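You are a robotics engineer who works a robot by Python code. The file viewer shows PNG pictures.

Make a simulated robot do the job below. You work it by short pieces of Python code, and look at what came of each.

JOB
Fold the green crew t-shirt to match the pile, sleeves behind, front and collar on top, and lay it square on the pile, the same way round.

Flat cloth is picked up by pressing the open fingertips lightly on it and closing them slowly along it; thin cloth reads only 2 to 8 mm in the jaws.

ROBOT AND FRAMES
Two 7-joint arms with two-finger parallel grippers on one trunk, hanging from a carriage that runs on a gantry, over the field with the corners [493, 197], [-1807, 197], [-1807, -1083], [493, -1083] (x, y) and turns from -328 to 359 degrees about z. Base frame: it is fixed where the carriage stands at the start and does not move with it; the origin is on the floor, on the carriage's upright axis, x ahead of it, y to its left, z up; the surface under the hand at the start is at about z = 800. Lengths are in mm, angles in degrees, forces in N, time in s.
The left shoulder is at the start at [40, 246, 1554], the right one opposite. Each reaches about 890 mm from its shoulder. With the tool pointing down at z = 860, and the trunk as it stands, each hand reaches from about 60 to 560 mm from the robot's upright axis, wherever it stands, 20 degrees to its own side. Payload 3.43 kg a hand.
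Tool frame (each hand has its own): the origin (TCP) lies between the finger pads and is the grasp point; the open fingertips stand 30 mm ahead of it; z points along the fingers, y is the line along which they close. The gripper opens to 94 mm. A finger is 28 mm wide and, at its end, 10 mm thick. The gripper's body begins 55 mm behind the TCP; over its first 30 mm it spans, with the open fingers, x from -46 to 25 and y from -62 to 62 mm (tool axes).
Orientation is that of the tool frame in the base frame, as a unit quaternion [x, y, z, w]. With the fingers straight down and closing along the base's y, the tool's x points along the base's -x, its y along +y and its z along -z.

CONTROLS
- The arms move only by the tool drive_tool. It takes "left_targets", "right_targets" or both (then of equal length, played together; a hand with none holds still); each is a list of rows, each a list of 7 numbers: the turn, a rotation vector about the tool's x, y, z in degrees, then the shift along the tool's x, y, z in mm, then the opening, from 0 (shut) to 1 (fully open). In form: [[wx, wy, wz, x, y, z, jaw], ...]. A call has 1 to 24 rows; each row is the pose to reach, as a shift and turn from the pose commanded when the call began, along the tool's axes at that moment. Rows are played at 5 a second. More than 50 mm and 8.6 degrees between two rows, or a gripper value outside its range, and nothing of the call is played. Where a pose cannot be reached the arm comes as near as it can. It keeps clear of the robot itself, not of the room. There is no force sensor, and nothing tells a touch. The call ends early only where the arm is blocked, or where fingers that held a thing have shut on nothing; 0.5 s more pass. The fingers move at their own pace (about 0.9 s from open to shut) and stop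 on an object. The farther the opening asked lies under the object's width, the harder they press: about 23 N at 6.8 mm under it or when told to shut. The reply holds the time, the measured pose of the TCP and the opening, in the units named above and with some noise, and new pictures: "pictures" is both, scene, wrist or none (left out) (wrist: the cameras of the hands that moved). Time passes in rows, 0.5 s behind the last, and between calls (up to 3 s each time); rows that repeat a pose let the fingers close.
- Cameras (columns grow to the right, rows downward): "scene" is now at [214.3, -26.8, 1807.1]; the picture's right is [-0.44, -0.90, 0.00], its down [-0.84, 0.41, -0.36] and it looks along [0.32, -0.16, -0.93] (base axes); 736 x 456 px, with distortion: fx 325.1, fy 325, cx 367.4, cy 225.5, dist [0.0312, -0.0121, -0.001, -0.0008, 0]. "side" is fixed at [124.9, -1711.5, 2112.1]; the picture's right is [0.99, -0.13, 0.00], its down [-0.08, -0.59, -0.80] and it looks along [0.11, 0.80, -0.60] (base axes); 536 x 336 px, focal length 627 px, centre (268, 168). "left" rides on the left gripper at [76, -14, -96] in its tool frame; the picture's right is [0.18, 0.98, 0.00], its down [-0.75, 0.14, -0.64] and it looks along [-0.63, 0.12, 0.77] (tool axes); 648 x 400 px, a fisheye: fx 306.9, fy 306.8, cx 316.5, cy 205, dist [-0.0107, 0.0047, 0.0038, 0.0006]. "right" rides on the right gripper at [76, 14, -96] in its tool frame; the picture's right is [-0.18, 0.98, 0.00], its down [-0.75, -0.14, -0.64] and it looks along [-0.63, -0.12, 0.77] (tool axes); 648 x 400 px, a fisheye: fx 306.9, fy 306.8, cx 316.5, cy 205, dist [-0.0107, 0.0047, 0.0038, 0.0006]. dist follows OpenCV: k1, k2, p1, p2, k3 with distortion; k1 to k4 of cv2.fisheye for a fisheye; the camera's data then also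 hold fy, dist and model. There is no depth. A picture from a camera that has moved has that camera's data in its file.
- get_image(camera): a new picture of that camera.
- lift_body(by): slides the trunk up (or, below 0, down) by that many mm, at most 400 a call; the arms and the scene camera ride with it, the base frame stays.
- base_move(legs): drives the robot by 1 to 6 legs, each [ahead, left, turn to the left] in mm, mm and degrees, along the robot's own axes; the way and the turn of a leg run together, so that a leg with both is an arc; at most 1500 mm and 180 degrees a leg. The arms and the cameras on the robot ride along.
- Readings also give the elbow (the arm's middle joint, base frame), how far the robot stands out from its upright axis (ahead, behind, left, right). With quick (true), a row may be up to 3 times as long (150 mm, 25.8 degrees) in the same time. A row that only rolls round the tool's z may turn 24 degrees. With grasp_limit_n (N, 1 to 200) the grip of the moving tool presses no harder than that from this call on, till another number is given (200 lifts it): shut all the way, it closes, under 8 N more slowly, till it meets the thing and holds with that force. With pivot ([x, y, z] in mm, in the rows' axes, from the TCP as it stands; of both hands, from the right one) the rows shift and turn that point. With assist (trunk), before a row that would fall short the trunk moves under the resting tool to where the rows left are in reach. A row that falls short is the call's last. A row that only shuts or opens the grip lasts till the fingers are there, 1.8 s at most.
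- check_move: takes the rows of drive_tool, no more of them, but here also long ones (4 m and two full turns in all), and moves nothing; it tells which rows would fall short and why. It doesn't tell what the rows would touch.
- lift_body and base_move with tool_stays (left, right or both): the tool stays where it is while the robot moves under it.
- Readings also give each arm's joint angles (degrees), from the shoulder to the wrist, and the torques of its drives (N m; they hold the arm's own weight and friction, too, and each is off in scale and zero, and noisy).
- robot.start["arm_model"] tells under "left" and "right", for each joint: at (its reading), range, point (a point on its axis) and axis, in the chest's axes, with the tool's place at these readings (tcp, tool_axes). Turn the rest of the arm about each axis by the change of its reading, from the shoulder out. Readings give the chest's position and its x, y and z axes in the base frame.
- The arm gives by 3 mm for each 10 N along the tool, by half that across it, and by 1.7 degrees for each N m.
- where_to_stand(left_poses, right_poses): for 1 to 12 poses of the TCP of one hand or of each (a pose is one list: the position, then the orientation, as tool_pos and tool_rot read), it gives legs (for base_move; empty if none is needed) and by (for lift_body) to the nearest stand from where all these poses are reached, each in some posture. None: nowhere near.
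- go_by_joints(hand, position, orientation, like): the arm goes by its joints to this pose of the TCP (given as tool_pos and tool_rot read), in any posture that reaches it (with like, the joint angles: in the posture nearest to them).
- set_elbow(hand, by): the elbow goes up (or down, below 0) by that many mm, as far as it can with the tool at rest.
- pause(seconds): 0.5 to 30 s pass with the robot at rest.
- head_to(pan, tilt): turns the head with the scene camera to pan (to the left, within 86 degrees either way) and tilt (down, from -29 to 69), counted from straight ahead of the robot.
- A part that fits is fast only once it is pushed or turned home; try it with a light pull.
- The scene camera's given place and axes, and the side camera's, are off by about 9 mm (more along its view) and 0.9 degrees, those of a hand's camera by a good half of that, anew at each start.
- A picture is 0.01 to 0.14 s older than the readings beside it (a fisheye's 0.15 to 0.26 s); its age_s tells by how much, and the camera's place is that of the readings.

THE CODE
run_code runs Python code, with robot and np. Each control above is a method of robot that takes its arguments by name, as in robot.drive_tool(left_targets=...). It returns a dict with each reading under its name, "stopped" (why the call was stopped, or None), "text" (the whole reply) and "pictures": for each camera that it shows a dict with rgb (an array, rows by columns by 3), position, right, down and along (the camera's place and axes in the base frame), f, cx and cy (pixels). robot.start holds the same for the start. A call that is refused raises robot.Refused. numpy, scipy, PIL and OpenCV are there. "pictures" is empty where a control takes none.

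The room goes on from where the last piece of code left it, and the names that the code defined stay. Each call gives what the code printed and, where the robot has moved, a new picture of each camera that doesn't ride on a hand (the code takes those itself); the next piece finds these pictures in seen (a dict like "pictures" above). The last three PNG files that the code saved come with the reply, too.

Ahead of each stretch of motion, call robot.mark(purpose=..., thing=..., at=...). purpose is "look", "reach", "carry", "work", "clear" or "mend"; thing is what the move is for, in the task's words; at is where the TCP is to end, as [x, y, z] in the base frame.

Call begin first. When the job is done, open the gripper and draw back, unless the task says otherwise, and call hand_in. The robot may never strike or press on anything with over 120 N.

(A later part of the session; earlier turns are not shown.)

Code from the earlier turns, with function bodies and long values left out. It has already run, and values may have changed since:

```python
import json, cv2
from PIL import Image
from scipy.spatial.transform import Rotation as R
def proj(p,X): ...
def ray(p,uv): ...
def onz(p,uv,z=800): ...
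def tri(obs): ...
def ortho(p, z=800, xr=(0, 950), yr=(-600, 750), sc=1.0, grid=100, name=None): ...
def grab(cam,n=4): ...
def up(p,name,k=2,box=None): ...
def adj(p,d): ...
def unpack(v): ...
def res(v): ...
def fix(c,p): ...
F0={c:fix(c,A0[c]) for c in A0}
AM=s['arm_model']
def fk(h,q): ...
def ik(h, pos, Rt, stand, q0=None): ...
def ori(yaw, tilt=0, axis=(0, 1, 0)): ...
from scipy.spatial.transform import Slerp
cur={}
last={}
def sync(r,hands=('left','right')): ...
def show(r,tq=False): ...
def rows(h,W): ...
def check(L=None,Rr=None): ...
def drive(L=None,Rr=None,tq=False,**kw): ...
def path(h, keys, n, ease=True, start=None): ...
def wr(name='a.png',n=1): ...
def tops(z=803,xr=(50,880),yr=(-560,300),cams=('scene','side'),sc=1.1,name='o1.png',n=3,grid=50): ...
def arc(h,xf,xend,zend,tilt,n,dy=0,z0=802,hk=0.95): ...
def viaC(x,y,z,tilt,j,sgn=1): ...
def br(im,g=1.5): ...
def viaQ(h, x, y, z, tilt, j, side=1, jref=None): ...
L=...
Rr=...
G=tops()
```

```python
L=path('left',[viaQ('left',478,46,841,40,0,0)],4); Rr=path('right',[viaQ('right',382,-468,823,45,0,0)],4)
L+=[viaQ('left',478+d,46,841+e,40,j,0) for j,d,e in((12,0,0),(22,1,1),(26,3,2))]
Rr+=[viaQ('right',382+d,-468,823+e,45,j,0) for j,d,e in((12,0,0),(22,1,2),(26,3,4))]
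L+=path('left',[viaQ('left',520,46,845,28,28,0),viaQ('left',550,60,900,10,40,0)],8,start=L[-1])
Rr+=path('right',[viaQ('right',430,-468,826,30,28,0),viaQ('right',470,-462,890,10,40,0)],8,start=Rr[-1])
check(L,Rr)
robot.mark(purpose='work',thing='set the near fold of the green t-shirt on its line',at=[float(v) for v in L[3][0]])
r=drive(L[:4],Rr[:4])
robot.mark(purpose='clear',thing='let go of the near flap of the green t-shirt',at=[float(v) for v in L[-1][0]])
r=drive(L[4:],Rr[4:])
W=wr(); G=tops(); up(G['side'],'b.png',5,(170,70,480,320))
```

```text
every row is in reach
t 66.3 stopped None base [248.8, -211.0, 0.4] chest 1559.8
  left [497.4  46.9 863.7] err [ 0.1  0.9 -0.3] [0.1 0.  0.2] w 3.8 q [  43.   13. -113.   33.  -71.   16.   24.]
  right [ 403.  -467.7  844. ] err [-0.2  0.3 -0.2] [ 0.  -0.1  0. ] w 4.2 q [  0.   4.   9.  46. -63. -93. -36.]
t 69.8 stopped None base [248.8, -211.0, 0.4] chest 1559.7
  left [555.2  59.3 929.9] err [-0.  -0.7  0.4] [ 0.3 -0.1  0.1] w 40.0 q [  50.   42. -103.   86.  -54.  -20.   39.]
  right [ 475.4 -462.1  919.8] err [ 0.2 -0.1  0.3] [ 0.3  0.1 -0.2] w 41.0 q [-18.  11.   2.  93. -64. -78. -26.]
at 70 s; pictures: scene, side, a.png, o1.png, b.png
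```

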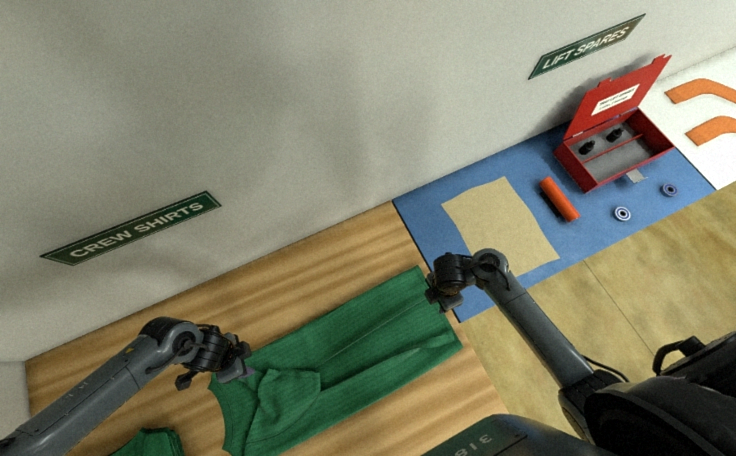

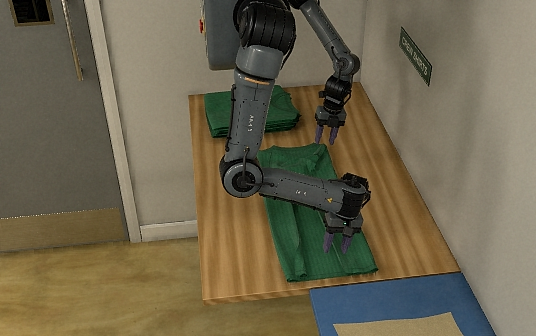

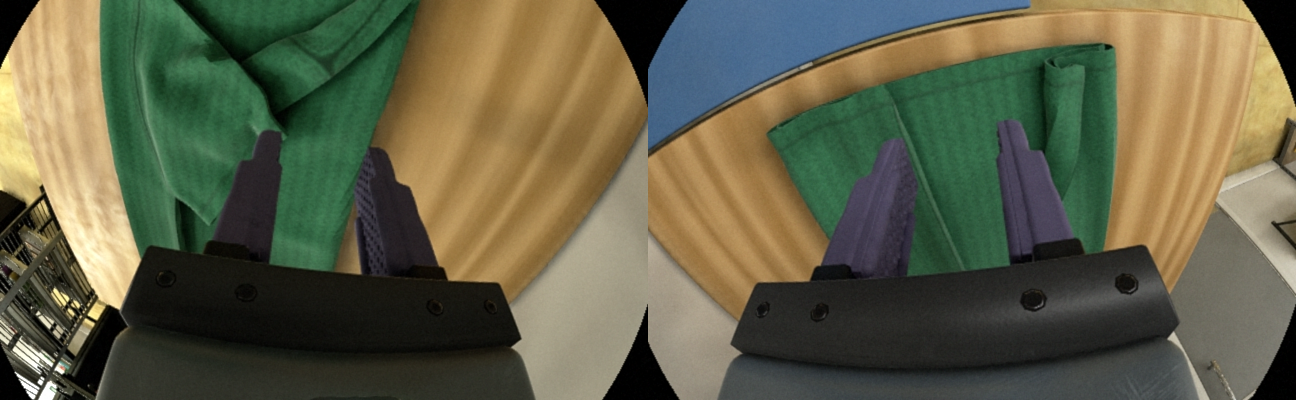

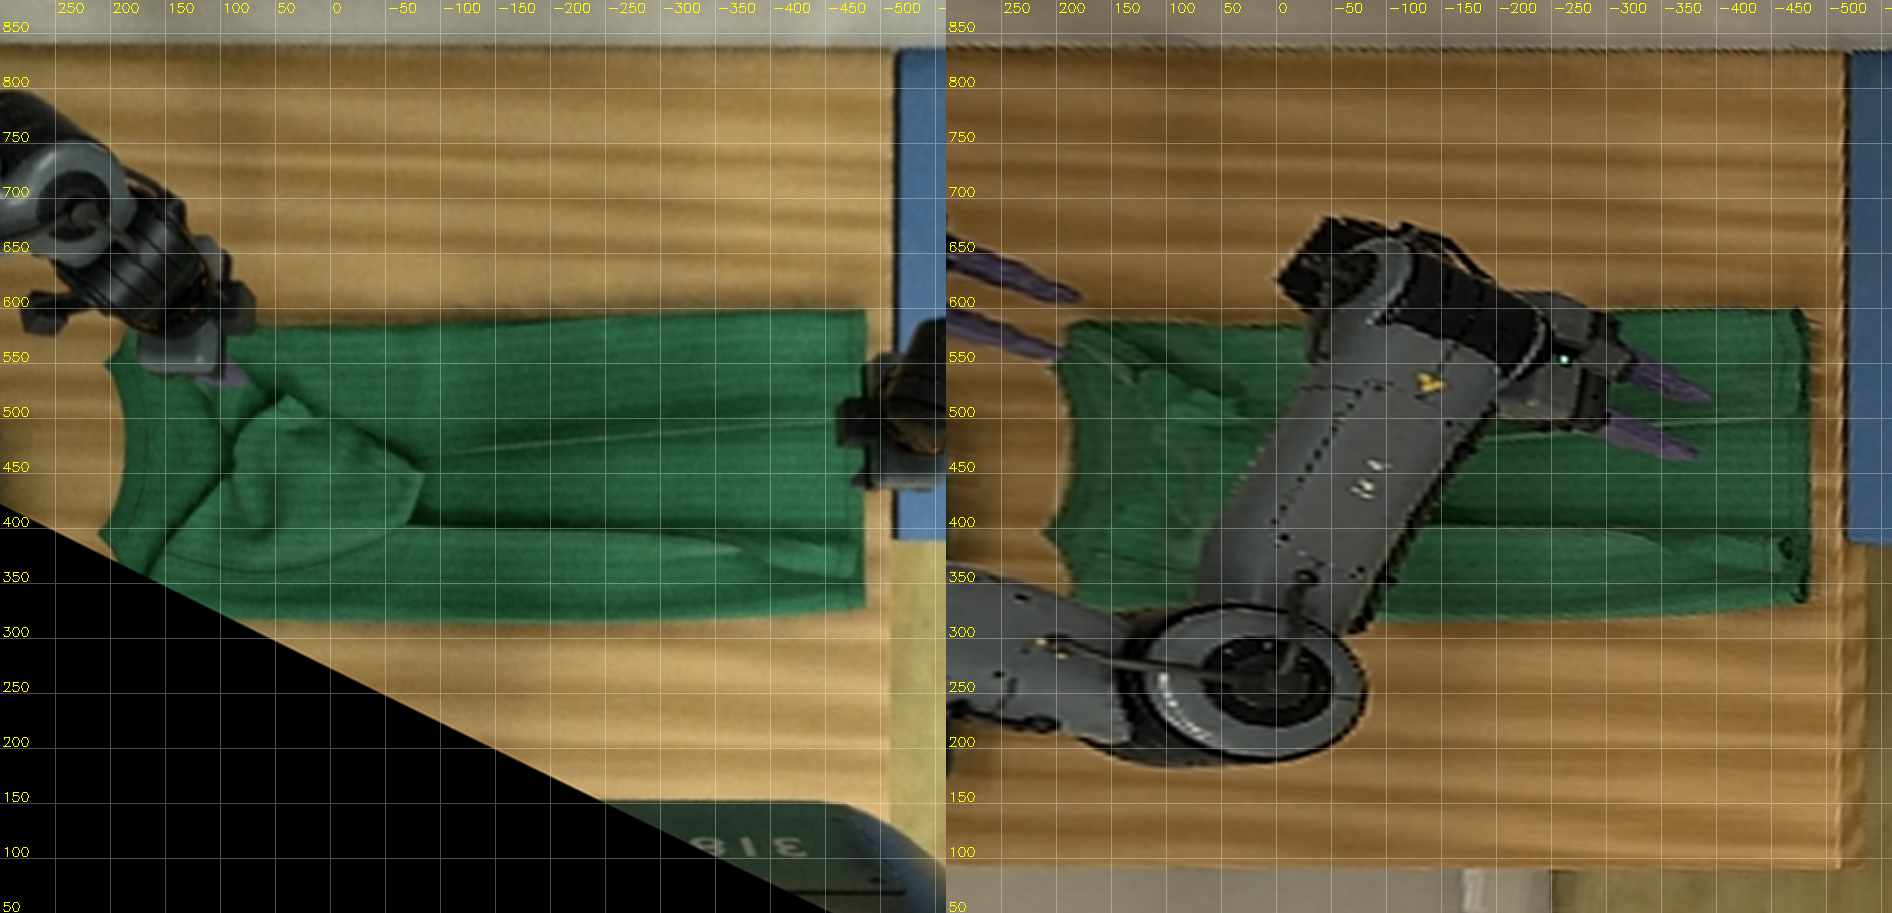

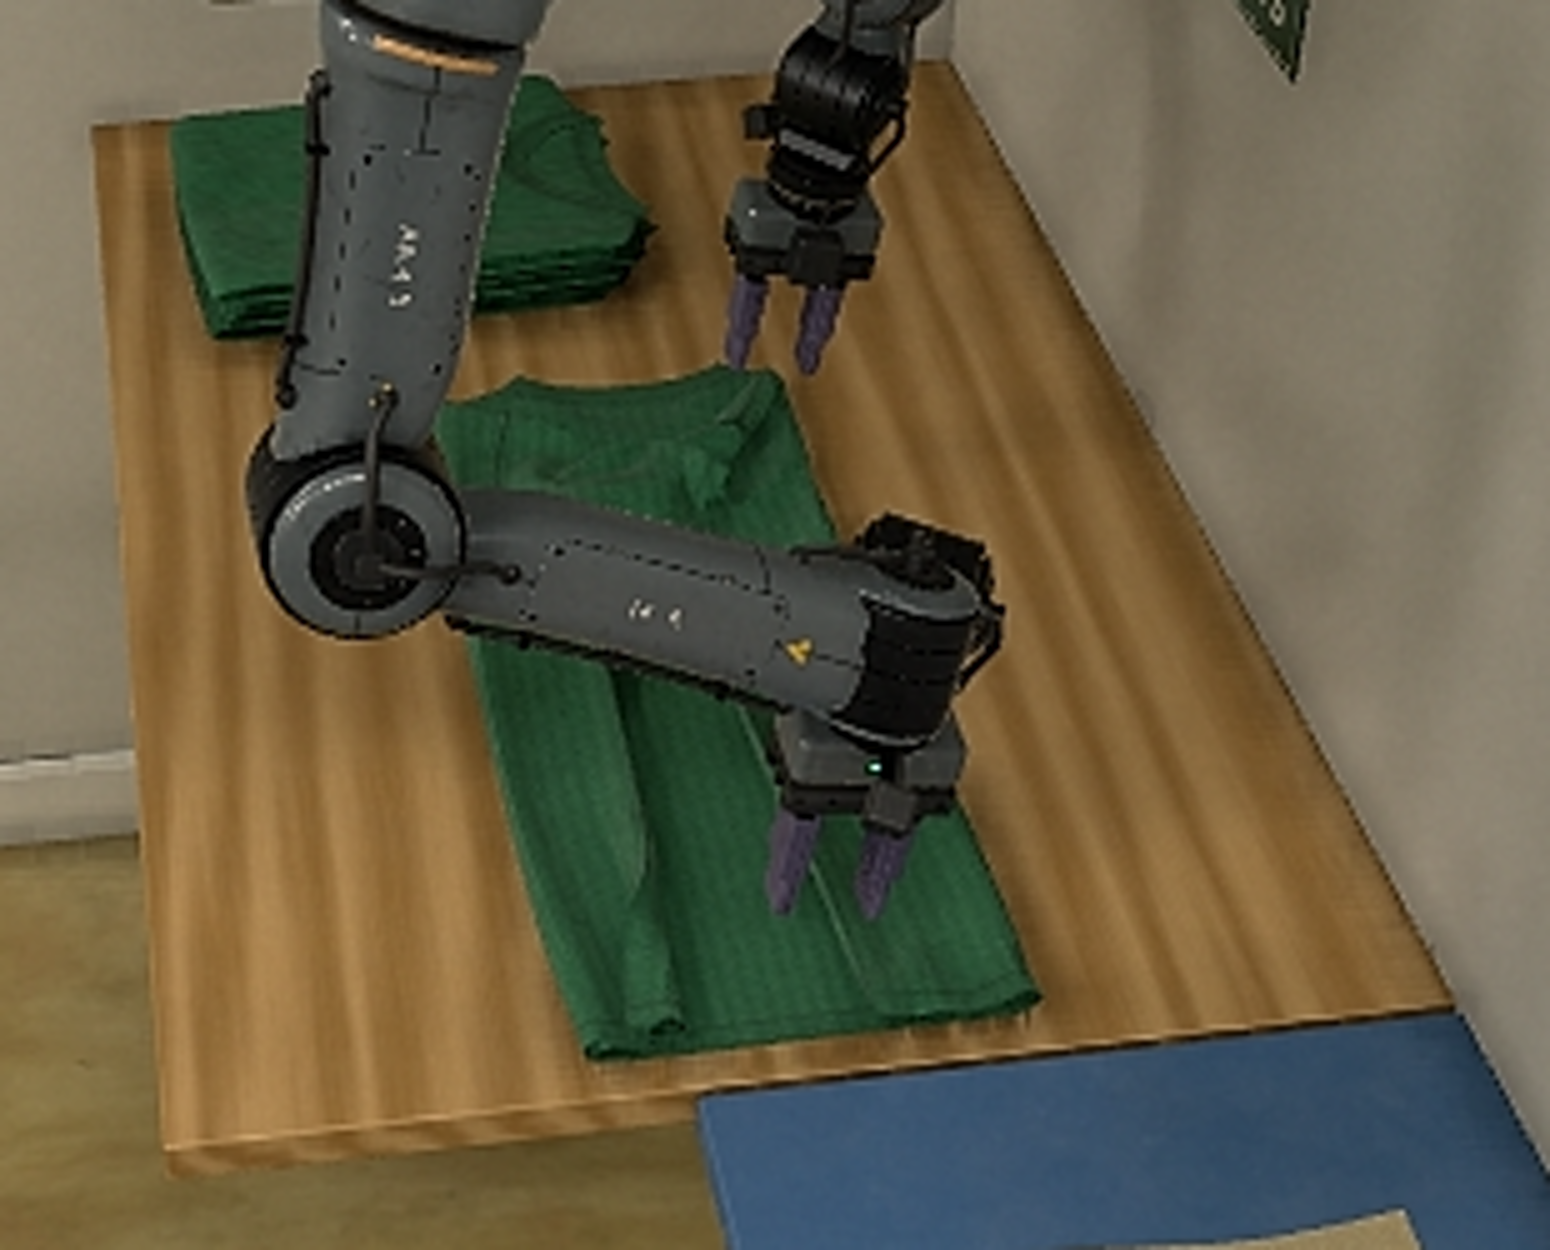

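```python
def oq(a,yaw=0): return ori(yaw,a,(1,0,0))
def tcpQ(x,y,z,Rt): return np.array([x,y,z],float)-Rt.apply([0,0,30.])
FP=[(-449,800,0),(-400,900,-5),(-290,1020,-12),(-160,1088,-20),(-20,1010,-30),(90,900,-38),(125,845,-42),(-150,800,0)]
XS={'left':575,'right':343}
def segd(a,b,c,d):
    t=np.linspace(0,1,9)[:,None]; A=a+(b-a)*t; B=c+(d-c)*t
    return np.min(np.linalg.norm(A[:,None]-B[None],axis=2))
def evalstand(st,poses,verbose=False,q0s=None):
    out={};worst=0;marg=99
    for h in poses:
        q=np.array([0,25,-40,80,0,-60,0.]) if q0s is None else q0s[h]; out[h]=[]
        rg=np.array(AM[h]['range'])
        for p,Rt in poses[h]:
            q,e,P=ik(h,p,Rt,st,q); worst=max(worst,e); out[h].append((q,P,p,e))
            marg=min(marg,(q-rg[:,0]).min(),(rg[:,1]-q).min())
    dm=999; tr=999
    for a,b in zip(out['left'],out['right']):
        SA=[(a[1][3],a[1][5]),(a[1][5],a[2])]; SB=[(b[1][3],b[1][5]),(b[1][5],b[2])]
        dm=min(dm,min(segd(*u,*v) for u in SA for v in SB))
        for S in SA+SB: tr=min(tr,segd(*S,np.array([st[0],st[1],st[3]-120.]),np.array([st[0],st[1],st[3]+200.])))
    if verbose:
        for h in out:
            for q,P,p,e in out[h]: print('   ',h,p.round(),round(e,1),q.round(),'elbow',P[3].round())
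    return round(worst,1),round(marg),round(dm),round(tr),round(max(o[1][3][0] for o in out['left'])),round(max(o[1][3][1] for o in out['left']))
poses={h:[(tcpQ(XS[h],y,z,oq(a)),oq(a)) for y,z,a in FP] for h in XS}
import itertools,time
t0=time.time(); resu=[]
for x,y,hd,z in itertools.product((120,200,280),(-100,0,100),(-10,-35,-60),(1490,1560)):
    resu.append(((x,y,hd,z),evalstand((x,y,hd,z),poses)))
    if time.time()-t0>100: break
for a in sorted(resu,key=lambda a:a[1][0])[:20]: print(a)
print(len(resu),last['left_elbow'],last['stands out'])
```

```text
((280, 0, -60, 1490), (np.float64(61.3), 3, 226, 150, 782, 385))
((280, 0, -60, 1560), (np.float64(63.5), 3, 182, 182, 545, 386))
((200, 0, -60, 1490), (np.float64(81.8), 3, 55, 190, 499, 130))
((280, 100, -60, 1490), (np.float64(82.4), 3, 229, 195, 648, 479))
((200, 100, -60, 1490), (np.float64(91.5), 3, 101, 218, 494, 196))
((280, 0, -35, 1490), (np.float64(95.1), 3, 79, 166, 576, 181))
((200, 0, -35, 1490), (np.float64(102.2), 3, 58, 198, 486, 123))
((200, 0, -60, 1560), (np.float64(102.6), 3, 40, 215, 495, 117))
((280, -100, -60, 1490), (np.float64(102.7), 3, 72, 121, 561, 113))
((120, 100, -60, 1490), (np.float64(107.6), 3, 46, 225, 459, 139))
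((120, 0, -35, 1490), (np.float64(118.3), 3, 24, 223, 430, 87))
((280, -100, -60, 1560), (np.float64(122.6), 3, 165, 169, 528, 267))
((280, -100, -35, 1490), (np.float64(125.8), 3, 50, 131, 615, 202))
((120, 0, -60, 1490), (np.float64(126.0), 3, 11, 207, 453, 66))
((280, -100, -10, 1490), (np.float64(126.9), 3, 45, 139, 475, 72))
((280, 0, -35, 1560), (np.float64(129.9), 3, 194, 189, 537, 442))
((200, -100, -10, 1490), (np.float64(136.8), 3, 216, 179, 568, 391))
((200, 0, -35, 1560), (np.float64(139.1), 3, 54, 221, 498, 128))
((200, -100, -60, 1490), (np.float64(143.0), 3, 26, 160, 487, 137))
((120, 0, -60, 1560), (np.float64(144.4), 3, 18, 220, 447, 55))
54 [487.0, 242.1, 1380.0] [440.0, 100.0, 530.0, 380.0]
at 70 s; pictures: none, as the robot has not moved
```

```python
_M={h:(np.array(AM[h]['point']),np.array(AM[h]['axis'])/np.linalg.norm(AM[h]['axis'],axis=1,keepdims=True),np.array(AM[h]['at']),np.array(AM[h]['tcp']),np.array(AM[h]['tool_axes']).T,np.array(AM[h]['range'])) for h in AM}
_K={h:[np.array([[0,-a[2],a[1]],[a[2],0,-a[0]],[-a[1],a[0],0]]) for a in _M[h][1]] for h in AM}
def fk(h,q):
    Pn,An,at,tcp,TA,_=_M[h]; Rm=np.eye(3); t=np.zeros(3); P=np.empty((7,3));Ax=np.empty((7,3)); d=np.radians(q-at)
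    for i in range(7):
        P[i]=Rm@Pn[i]+t; Ax[i]=Rm@An[i]; K=_K[h][i]
        Rm=Rm@(np.eye(3)+np.sin(d[i])*K+(1-np.cos(d[i]))*K@K); t=P[i]-Rm@Pn[i]
    return Rm@tcp+t,Rm@TA,P,Ax
def ik(h,pos,Rt,stand,q0=None,it=40):
    c,s_=np.cos(np.radians(stand[2])),np.sin(np.radians(stand[2])); Rb=np.array([[c,-s_,0],[s_,c,0],[0,0,1]]); o=np.array([stand[0],stand[1],stand[3]])
    p=Rb.T@(np.asarray(pos)-o); Rl=Rb.T@Rt.as_matrix(); rg=_M[h][5]; lo,hi=rg[:,0]+3,rg[:,1]-3
    q=np.clip(np.array(q0,float),lo,hi); mid=(lo+hi)/2; half=(hi-lo)/2
    for k in range(it):
        a,b,P,Ax=fk(h,q); e=np.r_[p-a,cv2.Rodrigues(Rl@b.T)[0].ravel()*300]
        J=np.vstack([np.cross(Ax,a-P).T,Ax.T*300])*np.pi/180
        g=-3*((q-mid)/half)**5 if k<it-8 else np.zeros(7)
        free=np.ones(7)
        for _ in range(2):
            Jf=J*free; Ji=Jf.T@np.linalg.inv(Jf@Jf.T+0.05*np.eye(6)); dq=Ji@e+(g*free-Ji@(Jf@g))
            bad=((q<=lo)&(dq<0))|((q>=hi)&(dq>0))
            if not bad.any(): break
            free[bad]=0
        m=np.abs(dq).max(); q=np.clip(q+dq*min(1,12/max(m,1e-9)),lo,hi)
        if m<0.05: break
    a,b,P,Ax=fk(h,q); e=np.r_[p-a,cv2.Rodrigues(Rl@b.T)[0].ravel()*300]
    return q,np.linalg.norm(e),P@Rb.T+o
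def mk(FP): return {h:[(tcpQ(XS[h],y,z,oq(a)),oq(a)) for y,z,a in FP] for h in XS}
def search(poses,xs,ys,hs,zs,n=10):
    resu=[((x,y,hd,z),tuple(float(v) for v in evalstand((x,y,hd,z),poses))) for x,y,hd,z in itertools.product(xs,ys,hs,zs)]
    resu.sort(key=lambda a:max(a[1][0]-1,0)*3-min(a[1][1],15)*2+max(0,170-a[1][2])*.5+max(0,170-a[1][3])*.5)
    for a in resu[:n]: print(a)
t0=time.time()
print('first half'); search(mk([(-449,800,0),(-330,960,-8),(-160,1088,-20)]),(130,220,300),(-200,-100,0),(-20,-45,-70),(1500,1560))
print(time.time()-t0)
print('second half'); search(mk([(-160,1088,-20),(0,980,-30),(125,845,-42),(-150,800,0)]),(130,220,300),(100,195),(-20,-45,-70),(1500,1560))
```

```text
first half
((130, -200, -70, 1560), (6.7, 3.0, 120.0, 178.0, 395.0, 131.0))
((300, -100, -70, 1560), (21.0, 3.0, 193.0, 161.0, 517.0, 149.0))
((220, -100, -70, 1560), (17.9, 3.0, 117.0, 180.0, 474.0, 51.0))
((220, -200, -70, 1560), (30.2, 3.0, 172.0, 181.0, 440.0, 115.0))
((300, 0, -70, 1560), (31.2, 3.0, 189.0, 174.0, 557.0, 204.0))
((220, 0, -70, 1500), (35.6, 3.0, 219.0, 180.0, 509.0, 192.0))
((130, 0, -70, 1500), (34.0, 3.0, 148.0, 212.0, 464.0, 90.0))
((300, -200, -70, 1560), (40.3, 3.0, 188.0, 183.0, 493.0, 78.0))
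((300, 0, -70, 1500), (38.7, 3.0, 231.0, 145.0, 644.0, 186.0))
((130, -100, -70, 1560), (29.6, 3.0, 63.0, 196.0, 451.0, -15.0))
2.0262646675109863
second half
((300, 195, -70, 1560), (0.0, 11.0, 221.0, 280.0, 544.0, 460.0))
((300, 195, -70, 1500), (0.0, 7.0, 220.0, 230.0, 575.0, 492.0))
((220, 195, -70, 1500), (0.0, 5.0, 192.0, 246.0, 492.0, 449.0))
((220, 195, -70, 1560), (0.1, 3.0, 194.0, 229.0, 498.0, 427.0))
((300, 100, -70, 1560), (0.1, 3.0, 211.0, 225.0, 519.0, 386.0))
((300, 195, -45, 1500), (4.3, 3.0, 190.0, 232.0, 524.0, 477.0))
((220, 195, -45, 1500), (3.8, 3.0, 165.0, 257.0, 495.0, 461.0))
((300, 100, -45, 1560), (6.7, 3.0, 183.0, 218.0, 506.0, 414.0))
((300, 100, -70, 1500), (8.3, 3.0, 210.0, 210.0, 565.0, 398.0))
((300, 195, -45, 1560), (34.7, 6.0, 198.0, 282.0, 535.0, 469.0))
at 70 s; pictures: none, as the robot has not moved
```

```python
print('first half'); search(mk([(-449,800,0),(-330,960,-12),(-160,1085,-28)]),(300,360,420),(-60,0,60,120),(-75,-90),(1450,1510,1560,1600),8)
print('whole'); search(mk([(-449,800,0),(-330,960,-12),(-160,1085,-28),(0,980,-32),(125,845,-38),(-150,800,0)]),(300,360,420),(0,60,120,190),(-60,-75,-90),(1400,1450,1510,1560),8)
evalstand((360,60,-80,1480),mk([(-449,800,0),(-330,960,-12),(-160,1085,-28),(0,980,-32),(125,845,-38),(-150,800,0)]),True)
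```

```text
first half
((420, -60, -90, 1600), (0.0, 10.0, 232.0, 215.0, 815.0, 132.0))
((420, 0, -90, 1560), (0.0, 5.0, 232.0, 187.0, 768.0, 200.0))
((420, -60, -90, 1560), (0.0, 4.0, 232.0, 178.0, 815.0, 138.0))
((360, -60, -90, 1560), (0.7, 3.0, 232.0, 162.0, 847.0, 65.0))
((360, -60, -75, 1600), (12.4, 3.0, 232.0, 201.0, 770.0, 199.0))
((420, -60, -75, 1600), (17.0, 4.0, 232.0, 215.0, 813.0, 153.0))
((420, -60, -75, 1560), (16.9, 3.0, 232.0, 186.0, 763.0, 205.0))
((360, 0, -75, 1560), (17.5, 3.0, 232.0, 171.0, 771.0, 220.0))
whole
((300, 60, -75, 1510), (22.7, 3.0, 200.0, 173.0, 559.0, 337.0))
((360, 60, -75, 1510), (22.9, 3.0, 232.0, 163.0, 842.0, 280.0))
((420, 0, -75, 1560), (25.4, 3.0, 223.0, 187.0, 827.0, 252.0))
((360, 0, -75, 1560), (26.1, 3.0, 223.0, 171.0, 808.0, 255.0))
((420, 60, -90, 1560), (31.8, 3.0, 225.0, 213.0, 832.0, 244.0))
((300, 0, -75, 1560), (33.0, 3.0, 192.0, 178.0, 559.0, 280.0))
((420, 0, -90, 1510), (33.6, 3.0, 215.0, 147.0, 843.0, 211.0))
((360, 60, -90, 1510), (38.8, 3.0, 225.0, 162.0, 847.0, 230.0))
    left [ 575. -449.  830.] 0.0 [ 33. -13.  -0.  28.  22. -60.  68.] elbow [ 569. -151. 1219.]
    left [ 575. -324.  989.] 0.0 [ -2.   5. -28. 105.  47. -89.  61.] elbow [ 624.   53. 1140.]
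    left [ 575. -146. 1111.] 95.3 [  59.   38. -144.  141.   81.  -80.  115.] elbow [ 838. -125. 1313.]
    left [ 575.   16. 1005.] 0.0 [-28.  56. -86. 134.  74. -31.  99.] elbow [ 852.  206. 1289.]
    left [575. 143. 869.] 0.0 [-38.  43. -80.  92.  66.  -7. 124.] elbow [ 785.  260. 1265.]
    left [ 575. -150.  830.] 0.0 [-18.  20. -25.  96. -29. -70. 137.] elbow [ 698.  151. 1163.]
    right [ 343. -449.  830.] 0.0 [ 29.   2. -31.  42. -35. -62. -21.] elbow [ 161. -204. 1195.]
    right [ 343. -324.  989.] 0.0 [ -2.   6. -24. 107. -46. -93. -10.] elbow [ 103.  -41. 1141.]
    right [ 343. -146. 1111.] 11.5 [  31.   31.  -98.  140.   -0. -112.   16.] elbow [   5. -201. 1216.]
    right [ 343.   16. 1005.] 27.7 [  37.    7. -138.  120.    6. -112.   50.] elbow [ 139. -207. 1195.]
    right [343. 143. 869.] 0.0 [   8.   -7. -139.   76.  -30. -110.   88.] elbow [ 189.  -32. 1146.]
    right [ 343. -150.  830.] 0.0 [ 33.  21. -98.  89. -52. -51.  64.] elbow [  65. -210. 1203.]
at 70 s; pictures: none, as the robot has not moved
```

```python
FP2=[(-449,800,0),(-360,910,-8),(-270,1000,-20),(-170,930,-32),(-95,845,-40),(-370,800,0)]
search(mk(FP2),(200,260,320,380),(-160,-100,-30),(-45,-60,-75,-90),(1500,1530,1560),14)
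print(evalstand((280,-30,-70,1530),mk(FP2),True))
```

```text
((320, -30, -75, 1530), (0.0, 11.0, 225.0, 263.0, 557.0, 249.0))
((260, -30, -75, 1560), (0.0, 9.0, 210.0, 262.0, 536.0, 217.0))
((260, -30, -75, 1530), (0.0, 8.0, 200.0, 260.0, 517.0, 227.0))
((320, -30, -75, 1500), (0.0, 8.0, 224.0, 240.0, 555.0, 262.0))
((380, -100, -75, 1530), (0.0, 8.0, 232.0, 227.0, 728.0, 183.0))
((380, -30, -75, 1500), (0.0, 8.0, 232.0, 242.0, 731.0, 233.0))
((380, -30, -75, 1530), (0.0, 8.0, 232.0, 264.0, 677.0, 245.0))
((380, -30, -90, 1500), (0.0, 8.0, 232.0, 242.0, 773.0, 165.0))
((320, -100, -60, 1560), (0.0, 7.0, 218.0, 253.0, 543.0, 215.0))
((320, -30, -75, 1560), (0.0, 7.0, 228.0, 286.0, 564.0, 236.0))
((380, -160, -60, 1560), (0.0, 7.0, 232.0, 239.0, 649.0, 202.0))
((260, -100, -75, 1500), (0.0, 6.0, 205.0, 212.0, 502.0, 187.0))
((260, -30, -60, 1500), (0.4, 6.0, 194.0, 252.0, 533.0, 257.0))
((320, -100, -60, 1530), (0.0, 6.0, 209.0, 225.0, 528.0, 220.0))
    left [ 575. -449.  830.] 0.0 [ 28. -11.  -1.  27.  17. -54.  62.] elbow [ 524. -177. 1250.]
    left [ 575. -356.  940.] 0.0 [ -7.  -7.  -9.  91.  25. -76.  53.] elbow [ 481.    9. 1193.]
    left [ 575. -260. 1028.] 0.0 [-31. -14.   2. 123.   4. -74.  55.] elbow [ 400.  122. 1232.]
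    left [ 575. -154.  955.] 0.0 [-48.  -5.  12. 116. -27. -36.  81.] elbow [ 423.  224. 1280.]
    left [575. -76. 868.] 0.0 [-49.   1.  13.  94. -26.  -6.  77.] elbow [ 454.  242. 1286.]
    left [ 575. -370.  830.] 0.0 [  7.  -3. -11.  58.   4. -65.  77.] elbow [ 526.  -58. 1198.]
    right [ 343. -449.  830.] 0.0 [ 17.   3. -37.  50. -27. -60. -12.] elbow [ 104. -270. 1214.]
    right [ 343. -356.  940.] 0.0 [  2.  14. -45.  93. -25. -81.   1.] elbow [  16. -204. 1197.]
    right [ 343. -260. 1028.] 0.0 [ 14.  24. -78. 115. -14. -97.  22.] elbow [ -10. -266. 1218.]
    right [ 343. -154.  955.] 0.0 [  26.    8. -113.   97.  -18. -101.   59.] elbow [  89. -287. 1219.]
    right [343. -76. 868.] 0.0 [  17.  -10. -130.   65.  -18.  -96.   75.] elbow [ 165. -197. 1209.]
    right [ 343. -370.  830.] 0.0 [ 34.  12. -87.  59. -47. -38.  50.] elbow [  92. -346. 1252.]
(np.float64(0.0), 9, 204, 256, 526, 242)
at 70 s; pictures: none, as the robot has not moved
```

```python
ST1=(290,-45,-73,1560)
print(evalstand(ST1,mk(FP2),True))
def rel(st,x,y,z):
    a=np.radians(st[2]); return np.array([st[0]+x*np.cos(a)-y*np.sin(a),st[1]+x*np.sin(a)+y*np.cos(a),z])
st=(248.8,-211,0.4,1559.7)
pL=rel(st,405,160,955); RL=ori(73.4); qL,e,P=ik('left',pL,RL,st,[0,10,-20,90,0,-70,60]); print(pL,qL,e,P[3])
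pR=rel(st,350,-120,940); qR,e,P=ik('right',pR,RL,st,last['right_joint angles']); print(pR,qR,e,P[3])
q0=np.array(last['left_joint angles'])
for t in np.linspace(0,1,6):
    a,b,P,_=fk('left',q0+(qL-q0)*t); print(a+[249,-211,1560],b[:,2],P[5]+[249,-211,1560])
```

```text
left [ 575. -449.  830.] 0.0 [ 27. -10.   2.  23.  15. -49.  64.] elbow [ 535. -198. 1275.]
    left [ 575. -356.  940.] 0.0 [-10.  -7.  -5.  90.  20. -71.  57.] elbow [ 483.    4. 1224.]
    left [ 575. -260. 1028.] 0.0 [-35.  -9.   4. 121.  -9. -67.  73.] elbow [ 441.  136. 1269.]
    left [ 575. -154.  955.] 0.0 [-50.  -3.  10. 111. -21. -29.  81.] elbow [ 456.  216. 1321.]
    left [575. -76. 868.] 0.0 [-49.   2.  10.  86. -21.   2.  78.] elbow [ 486.  219. 1315.]
    left [ 575. -370.  830.] 0.0 [  5.  -2.  -9.  55.   3. -60.  79.] elbow [ 536.  -74. 1226.]
    right [ 343. -449.  830.] 0.0 [ 20.  -0. -41.  40. -22. -53. -16.] elbow [ 126. -279. 1249.]
    right [ 343. -356.  940.] 0.0 [  3.  15. -52.  89. -18. -76.  -3.] elbow [  18. -211. 1228.]
    right [ 343. -260. 1028.] 0.0 [ 19.  23. -90. 111.  -3. -93.  19.] elbow [  -4. -287. 1254.]
    right [ 343. -154.  955.] 0.0 [  27.    5. -123.   92.   -5.  -97.   53.] elbow [ 105. -292. 1251.]
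    right [343. -76. 868.] 0.0 [  14.  -12. -138.   57.   -5.  -91.   66.] elbow [ 172. -181. 1238.]
    right [ 343. -370.  830.] 0.0 [ 31.   7. -86.  51. -41. -38.  41.] elbow [ 105. -328. 1270.]
(np.float64(0.0), 9, 215, 271, 536, 219)
[652.7 -48.2 955. ] [ -1.9  -1.2 -14.2  84.5  13.1 -82.8  74.2] 0.009836580866621482 [ 306.3   20.7 1220.4]
[ 599.6 -328.6  940. ] [ -2.3   8.6 -22.6  86.1 -37.2 -78.3 -13.3] 0.011465534361373748 [ 306.4 -495.5 1222. ]
[557.8  57.5 930.5] [-0.2  0.  -1. ] [ 590.6   56.3 1117.7]
[641.8 -93.7 947.9] [ 0.1 -0.2 -1. ] [ 614.2  -54.3 1131.7]
[ 712.6 -177.9  996.5] [ 0.4 -0.3 -0.9] [ 637.8 -126.7 1163.5]
[ 756.6 -177.2 1026.9] [ 0.5 -0.2 -0.9] [ 663.2 -147.1 1189.6]
[ 744.2 -117.9 1008.8] [ 0.4 -0.  -0.9] [ 677.  -116.4 1186.5]
[654.  -51.  955.3] [ 0.  0. -1.] [ 653.9  -50.9 1145.3]
at 70 s; pictures: none, as the robot has not moved
```

```python
robot.mark(purpose='reach',thing='both hem corners of the green t-shirt',at=[575,-470,842])
r=robot.set_elbow(hand='left',by=-170); show(r); print(r['left_elbow'],r['stands out'])
```

```text
t 72.8 stopped None base [248.8, -211.0, 0.4] chest 1558.7
  left [555.3  60.3 929.3] err [ 0.1  0.3 -0.2] [ 0.4 -0.   0. ] w 40.0 q [ -3.  11.   3.  80. -77. -80. -18.]
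  right [ 475.6 -461.5  919.7] err [0.4 0.5 0.2] [ 0.3  0.1 -0.2] w 41.0 q [-18.  10.   2.  93. -64. -78. -26.]
[299.0, 101.0, 1225.0] [400.0, 100.0, 400.0, 380.0]
at 73 s; pictures: scene, side
```

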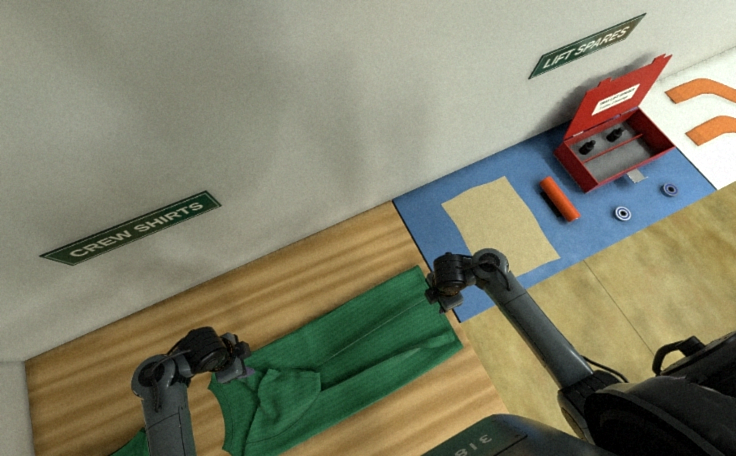

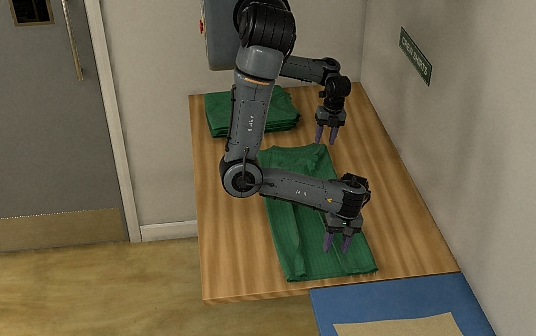

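```python
def build(h,p1,yaw0,yaw1,j,n=11):
    p0,R0,j0=cur[h]; out=[]
    sl=Slerp([0,1],R.concatenate([R0,ori(yaw0)]))
    for i in range(1,n+1):
        t=i/n; te=0.6*t+0.4*(0.5-0.5*np.cos(np.pi*t))
        Rt=sl(i/2) if i<=2 else ori(yaw0+(yaw1-yaw0)*(i-2)/(n-2))
        out.append((p0+(np.array(p1)-p0)*te,Rt,j0+(j-j0)*t))
    return out
L=build('left',pL,-90,73.4,48); Rr=build('right',pR,90,73.4,48)
check(L,Rr)
r=drive(L,Rr); print(r['left_elbow'],r['right_elbow'],r['stands out'])
```

```text
every row is in reach
Traceback (most recent call last):
  File "code43", line 12, in <module>
    r=drive(L,Rr); print(r['left_elbow'],r['right_elbow'],r['stands out'])
  File "code8", line 25, in drive
    r=robot.drive_tool(**kw)
Refused: row 3 steps farther than a row can; nothing moved
at 73 s; pictures: scene, side
```

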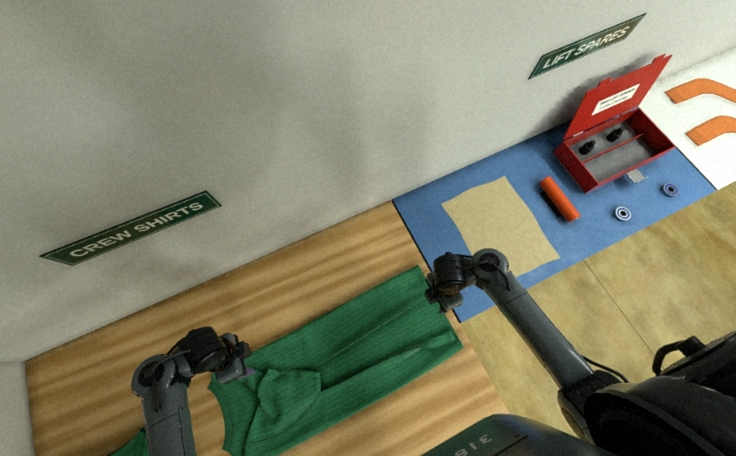

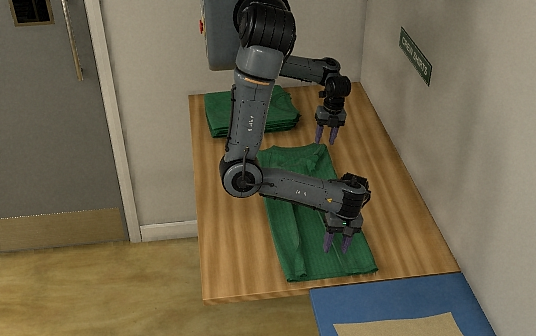

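```python
def build(h,p1,yaw0,yaw1,j,n=20):
    p0,R0,j0=cur[h]; out=[]
    for i in range(1,n+1):
        t=i/n; te=0.6*t+0.4*(0.5-0.5*np.cos(np.pi*t))
        out.append((p0+(np.array(p1)-p0)*te,ori(yaw0+(yaw1-yaw0)*t,10*(1-t)),j0+(j-j0)*t))
    return out
L=build('left',pL,-90,73.4,48); Rr=build('right',pR,90,73.4,48)
r=drive(L,Rr); print(r['left_elbow'],r['right_elbow'],r['stands out'])
def leg(st0,st1):
    # arc leg that ends at st1 (way and turn run together)
    a=np.radians(st0[2]); d=np.array([st1[0]-st0[0],st1[1]-st0[1]]); d=np.array([[np.cos(a),np.sin(a)],[-np.sin(a),np.cos(a)]])@d
    th=np.radians(st1[2]-st0[2])
    if abs(th)<1e-3: return [float(d[0]),float(d[1]),0.]
    V=np.array([[np.sin(th),-(1-np.cos(th))],[1-np.cos(th),np.sin(th)]])/th
    v=np.linalg.solve(V,d); return [float(v[0]),float(v[1]),float(np.degrees(th))]
print(leg(r['robot x, y, heading'],ST1))
```

```text
t 77.3 stopped None base [248.8, -211.0, 0.4] chest 1558.8
  left [652.5 -48.5 954.2] err [-0.2 -0.3 -0.8] [0.3 0.2 0.1] w 49.0 q [ -2.  -1. -14.  84.  14. -83.  73.]
  right [ 600.1 -328.8  940. ] err [ 0.5 -0.2  0. ] [-0.1  0.1  0. ] w 47.0 q [ -2.   8. -22.  86. -38. -79. -13.]
[308.0, 20.0, 1220.0] [307.0, -495.0, 1220.9] [460.0, 90.0, 300.0, 350.0]
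[-69.74209529871013, 169.5323239241601, -73.4]
at 77 s; pictures: scene, side
```

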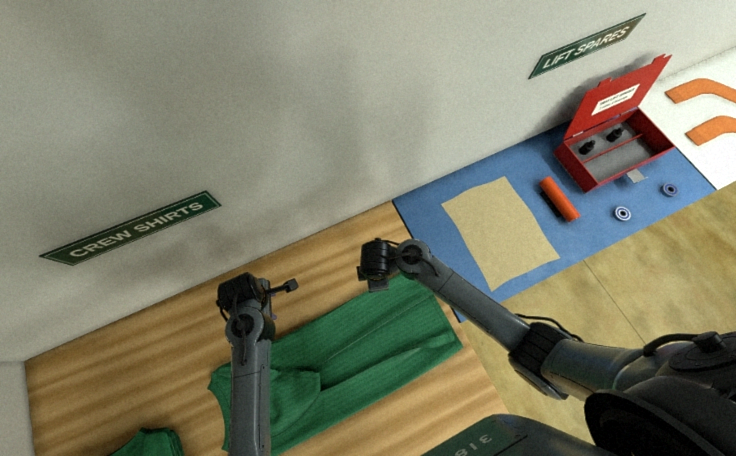

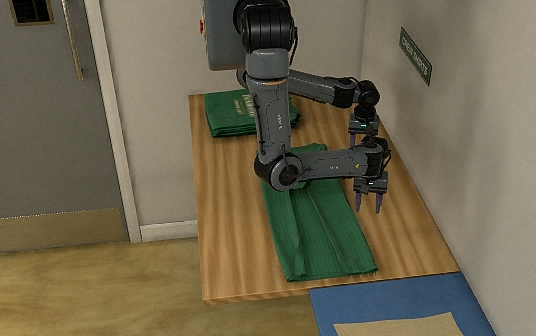

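```python
r=robot.base_move(legs=[leg(last['robot x, y, heading'],ST1)]); sync(r); show(r); print(r['left_elbow'],r['stands out'])
W=wr(); G=tops(); up(G['side'],'b.png',5,(170,70,480,320))
```

```text
t 80.9 stopped None base [290.5, -44.6, -73.6] chest 1558.8
  left [ 559.4 -388.9  954.1] err [0. 0. 0.] [0. 0. 0.] w 49.0 q [ -2.  -1. -14.  84.  14. -83.  73.]
  right [ 274.7 -416.1  939.8] err [0. 0. 0.] [0. 0. 0.] w 47.0 q [ -2.   8. -22.  86. -38. -78. -13.]
[529.0, -39.1, 1220.0] [460.0, 90.0, 300.0, 350.0]
at 81 s; pictures: scene, side, a.png, o1.png, b.png
```

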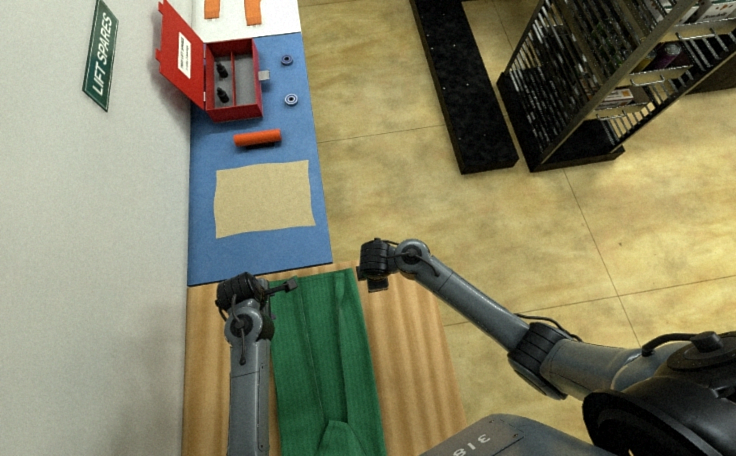

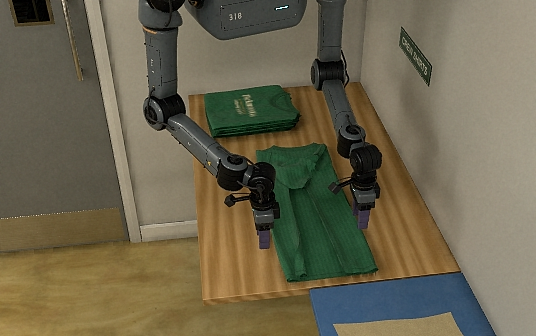

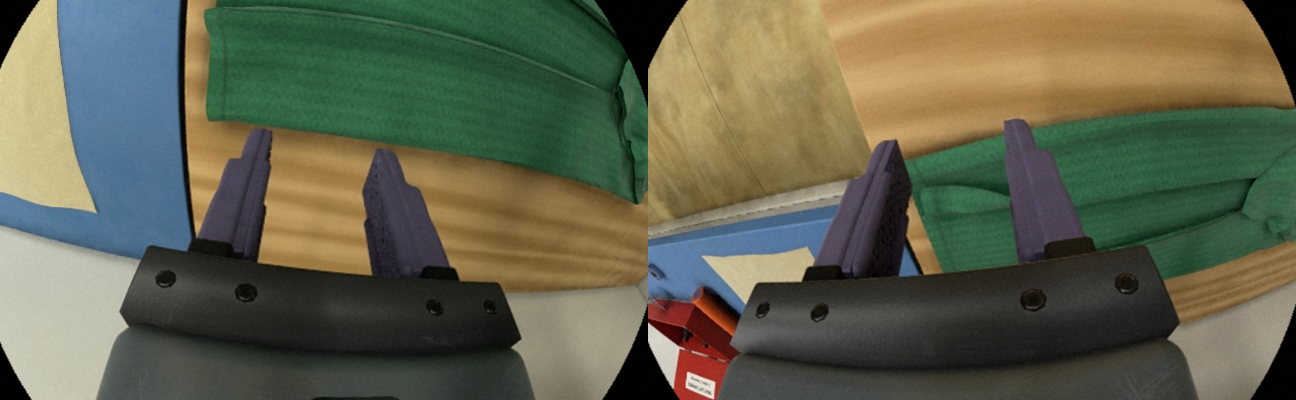

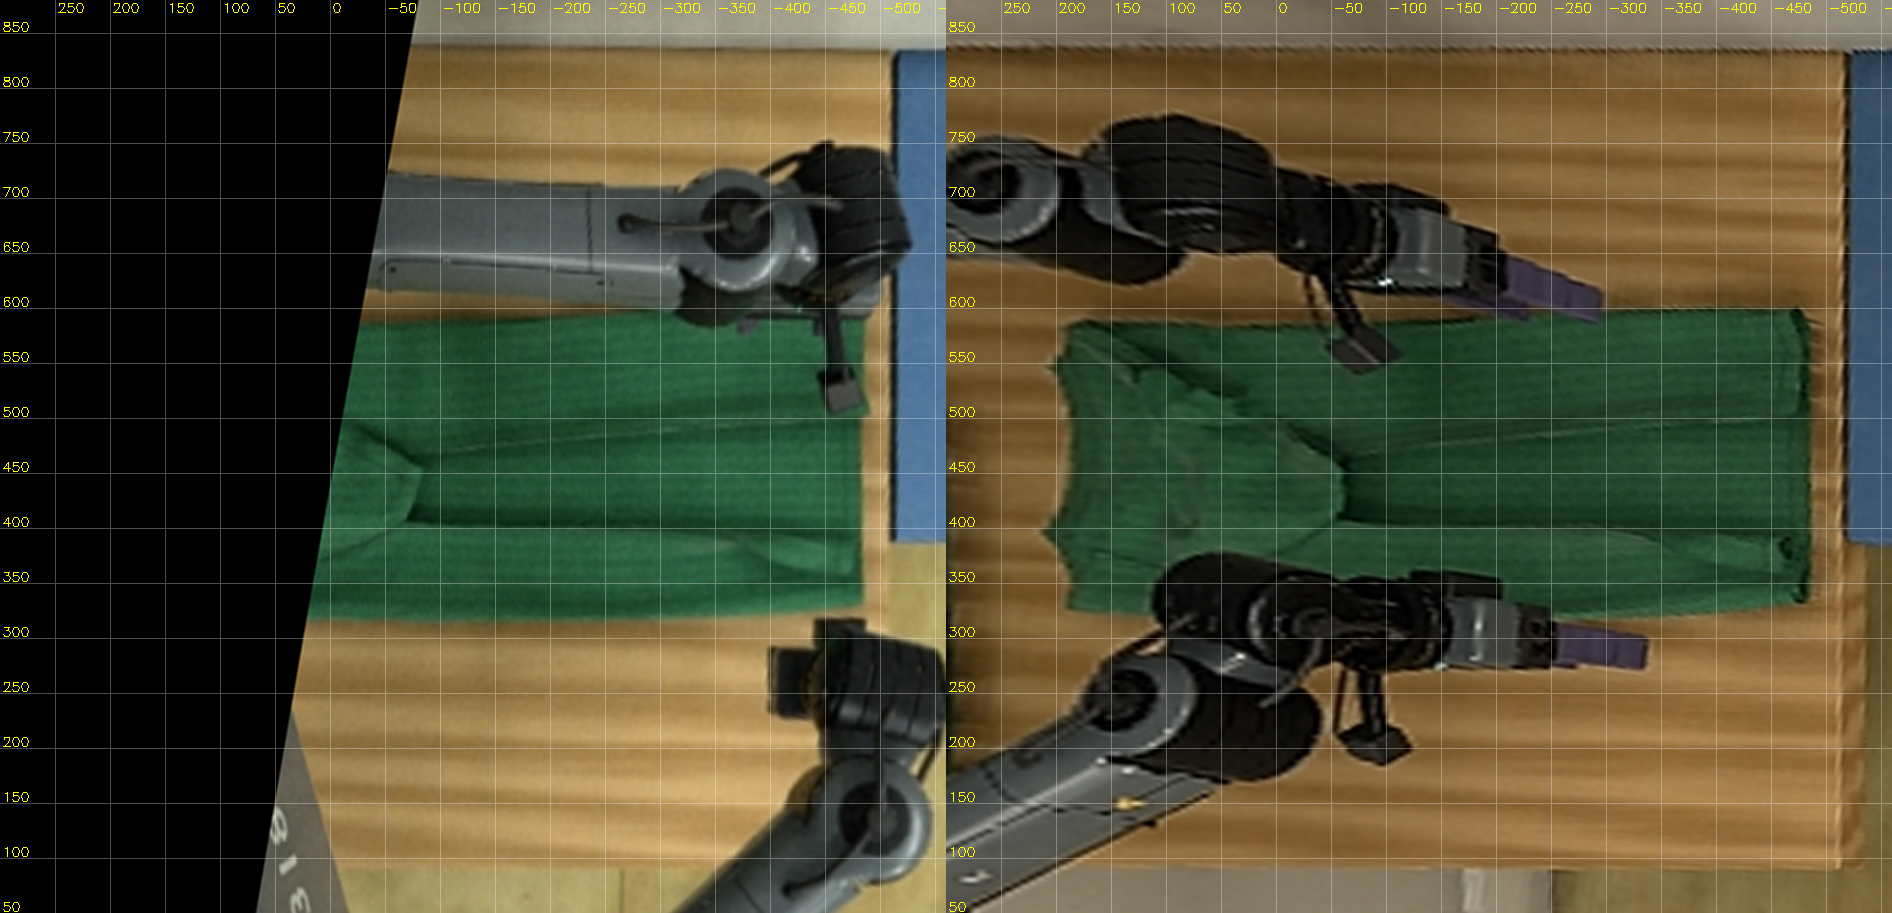

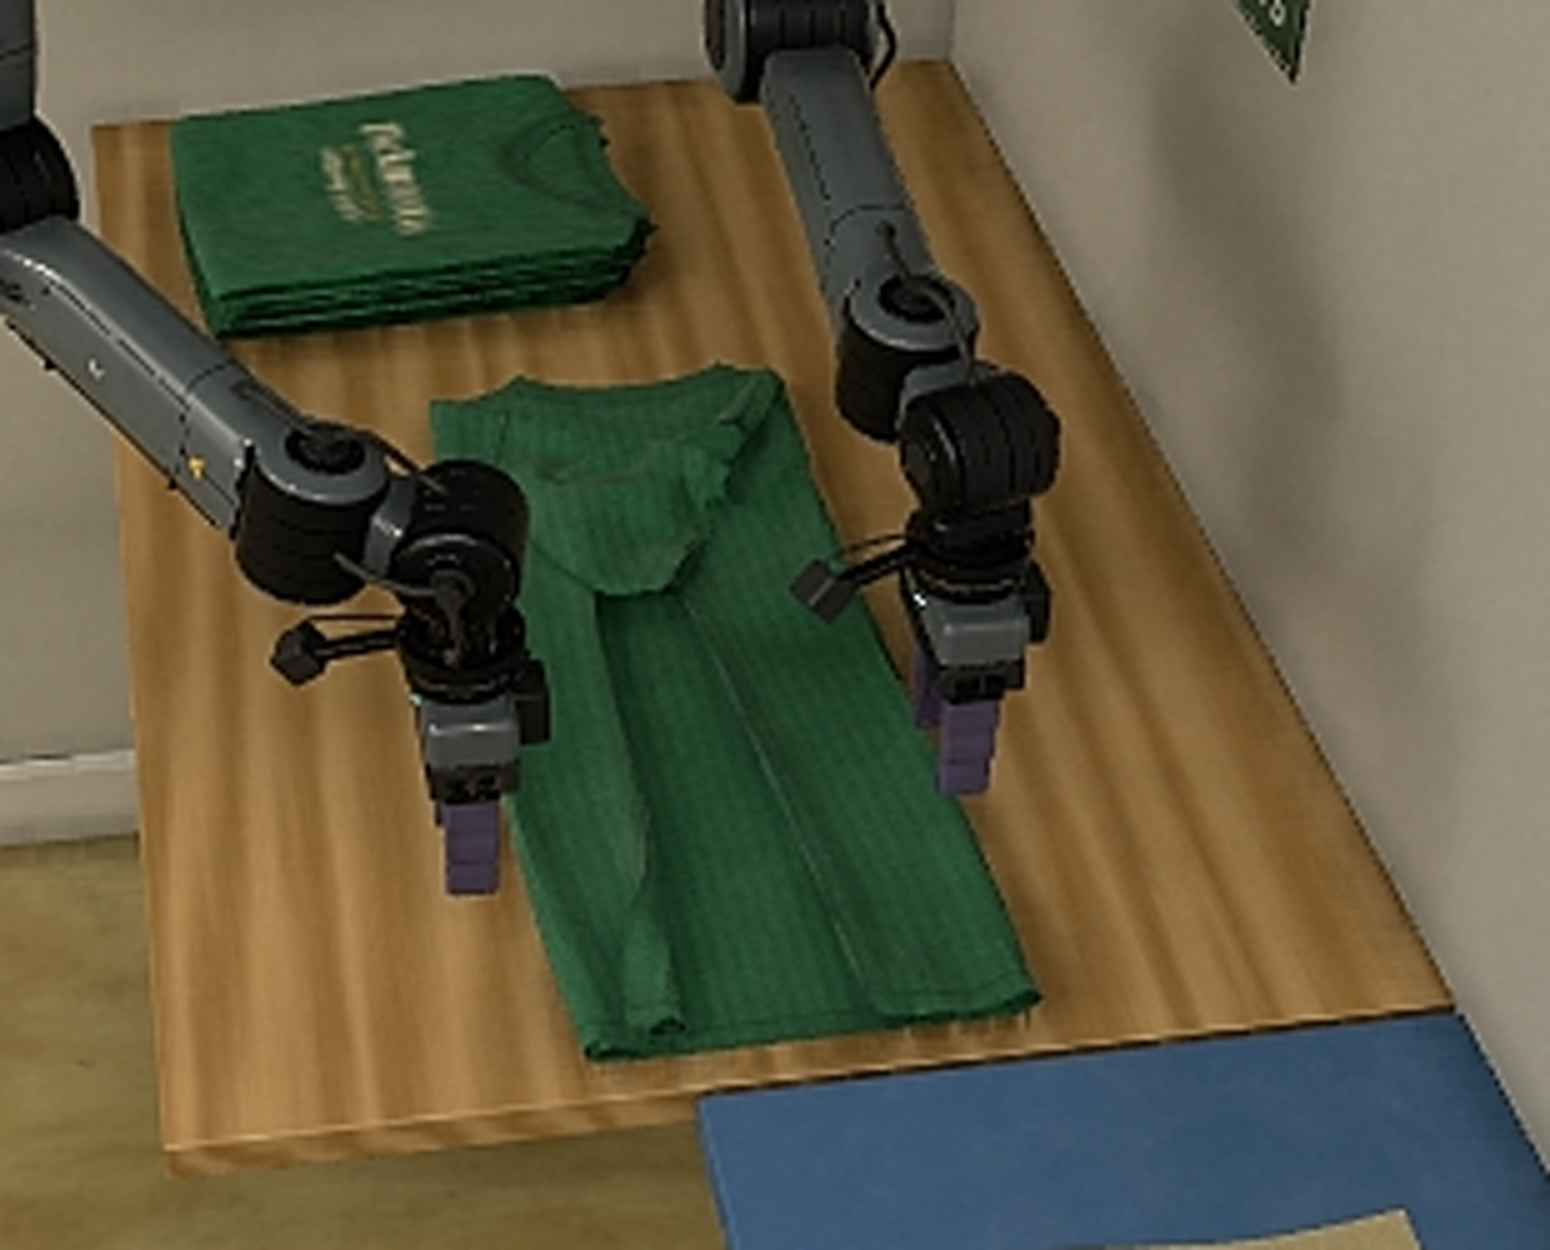

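```python
G={c:fix(c,grab(c,6)) for c in ['side','left','right']}; PILE_SIDE=G['side']
Image.fromarray(br(np.hstack([ortho(p,z=852,xr=(120,560),yr=(230,630),sc=2,grid=50) for p in(G['side'],F0['scene'])]),1.3)).save('o1.png')
Image.fromarray(br(np.hstack([ortho(G[c],z=808,xr=(300,640),yr=(-540,-340),sc=2.6,grid=50) for c in('side','left','right')]),1.3)).save('o2.png')
```

```text
at 81 s; pictures: o1.png, o2.png
```

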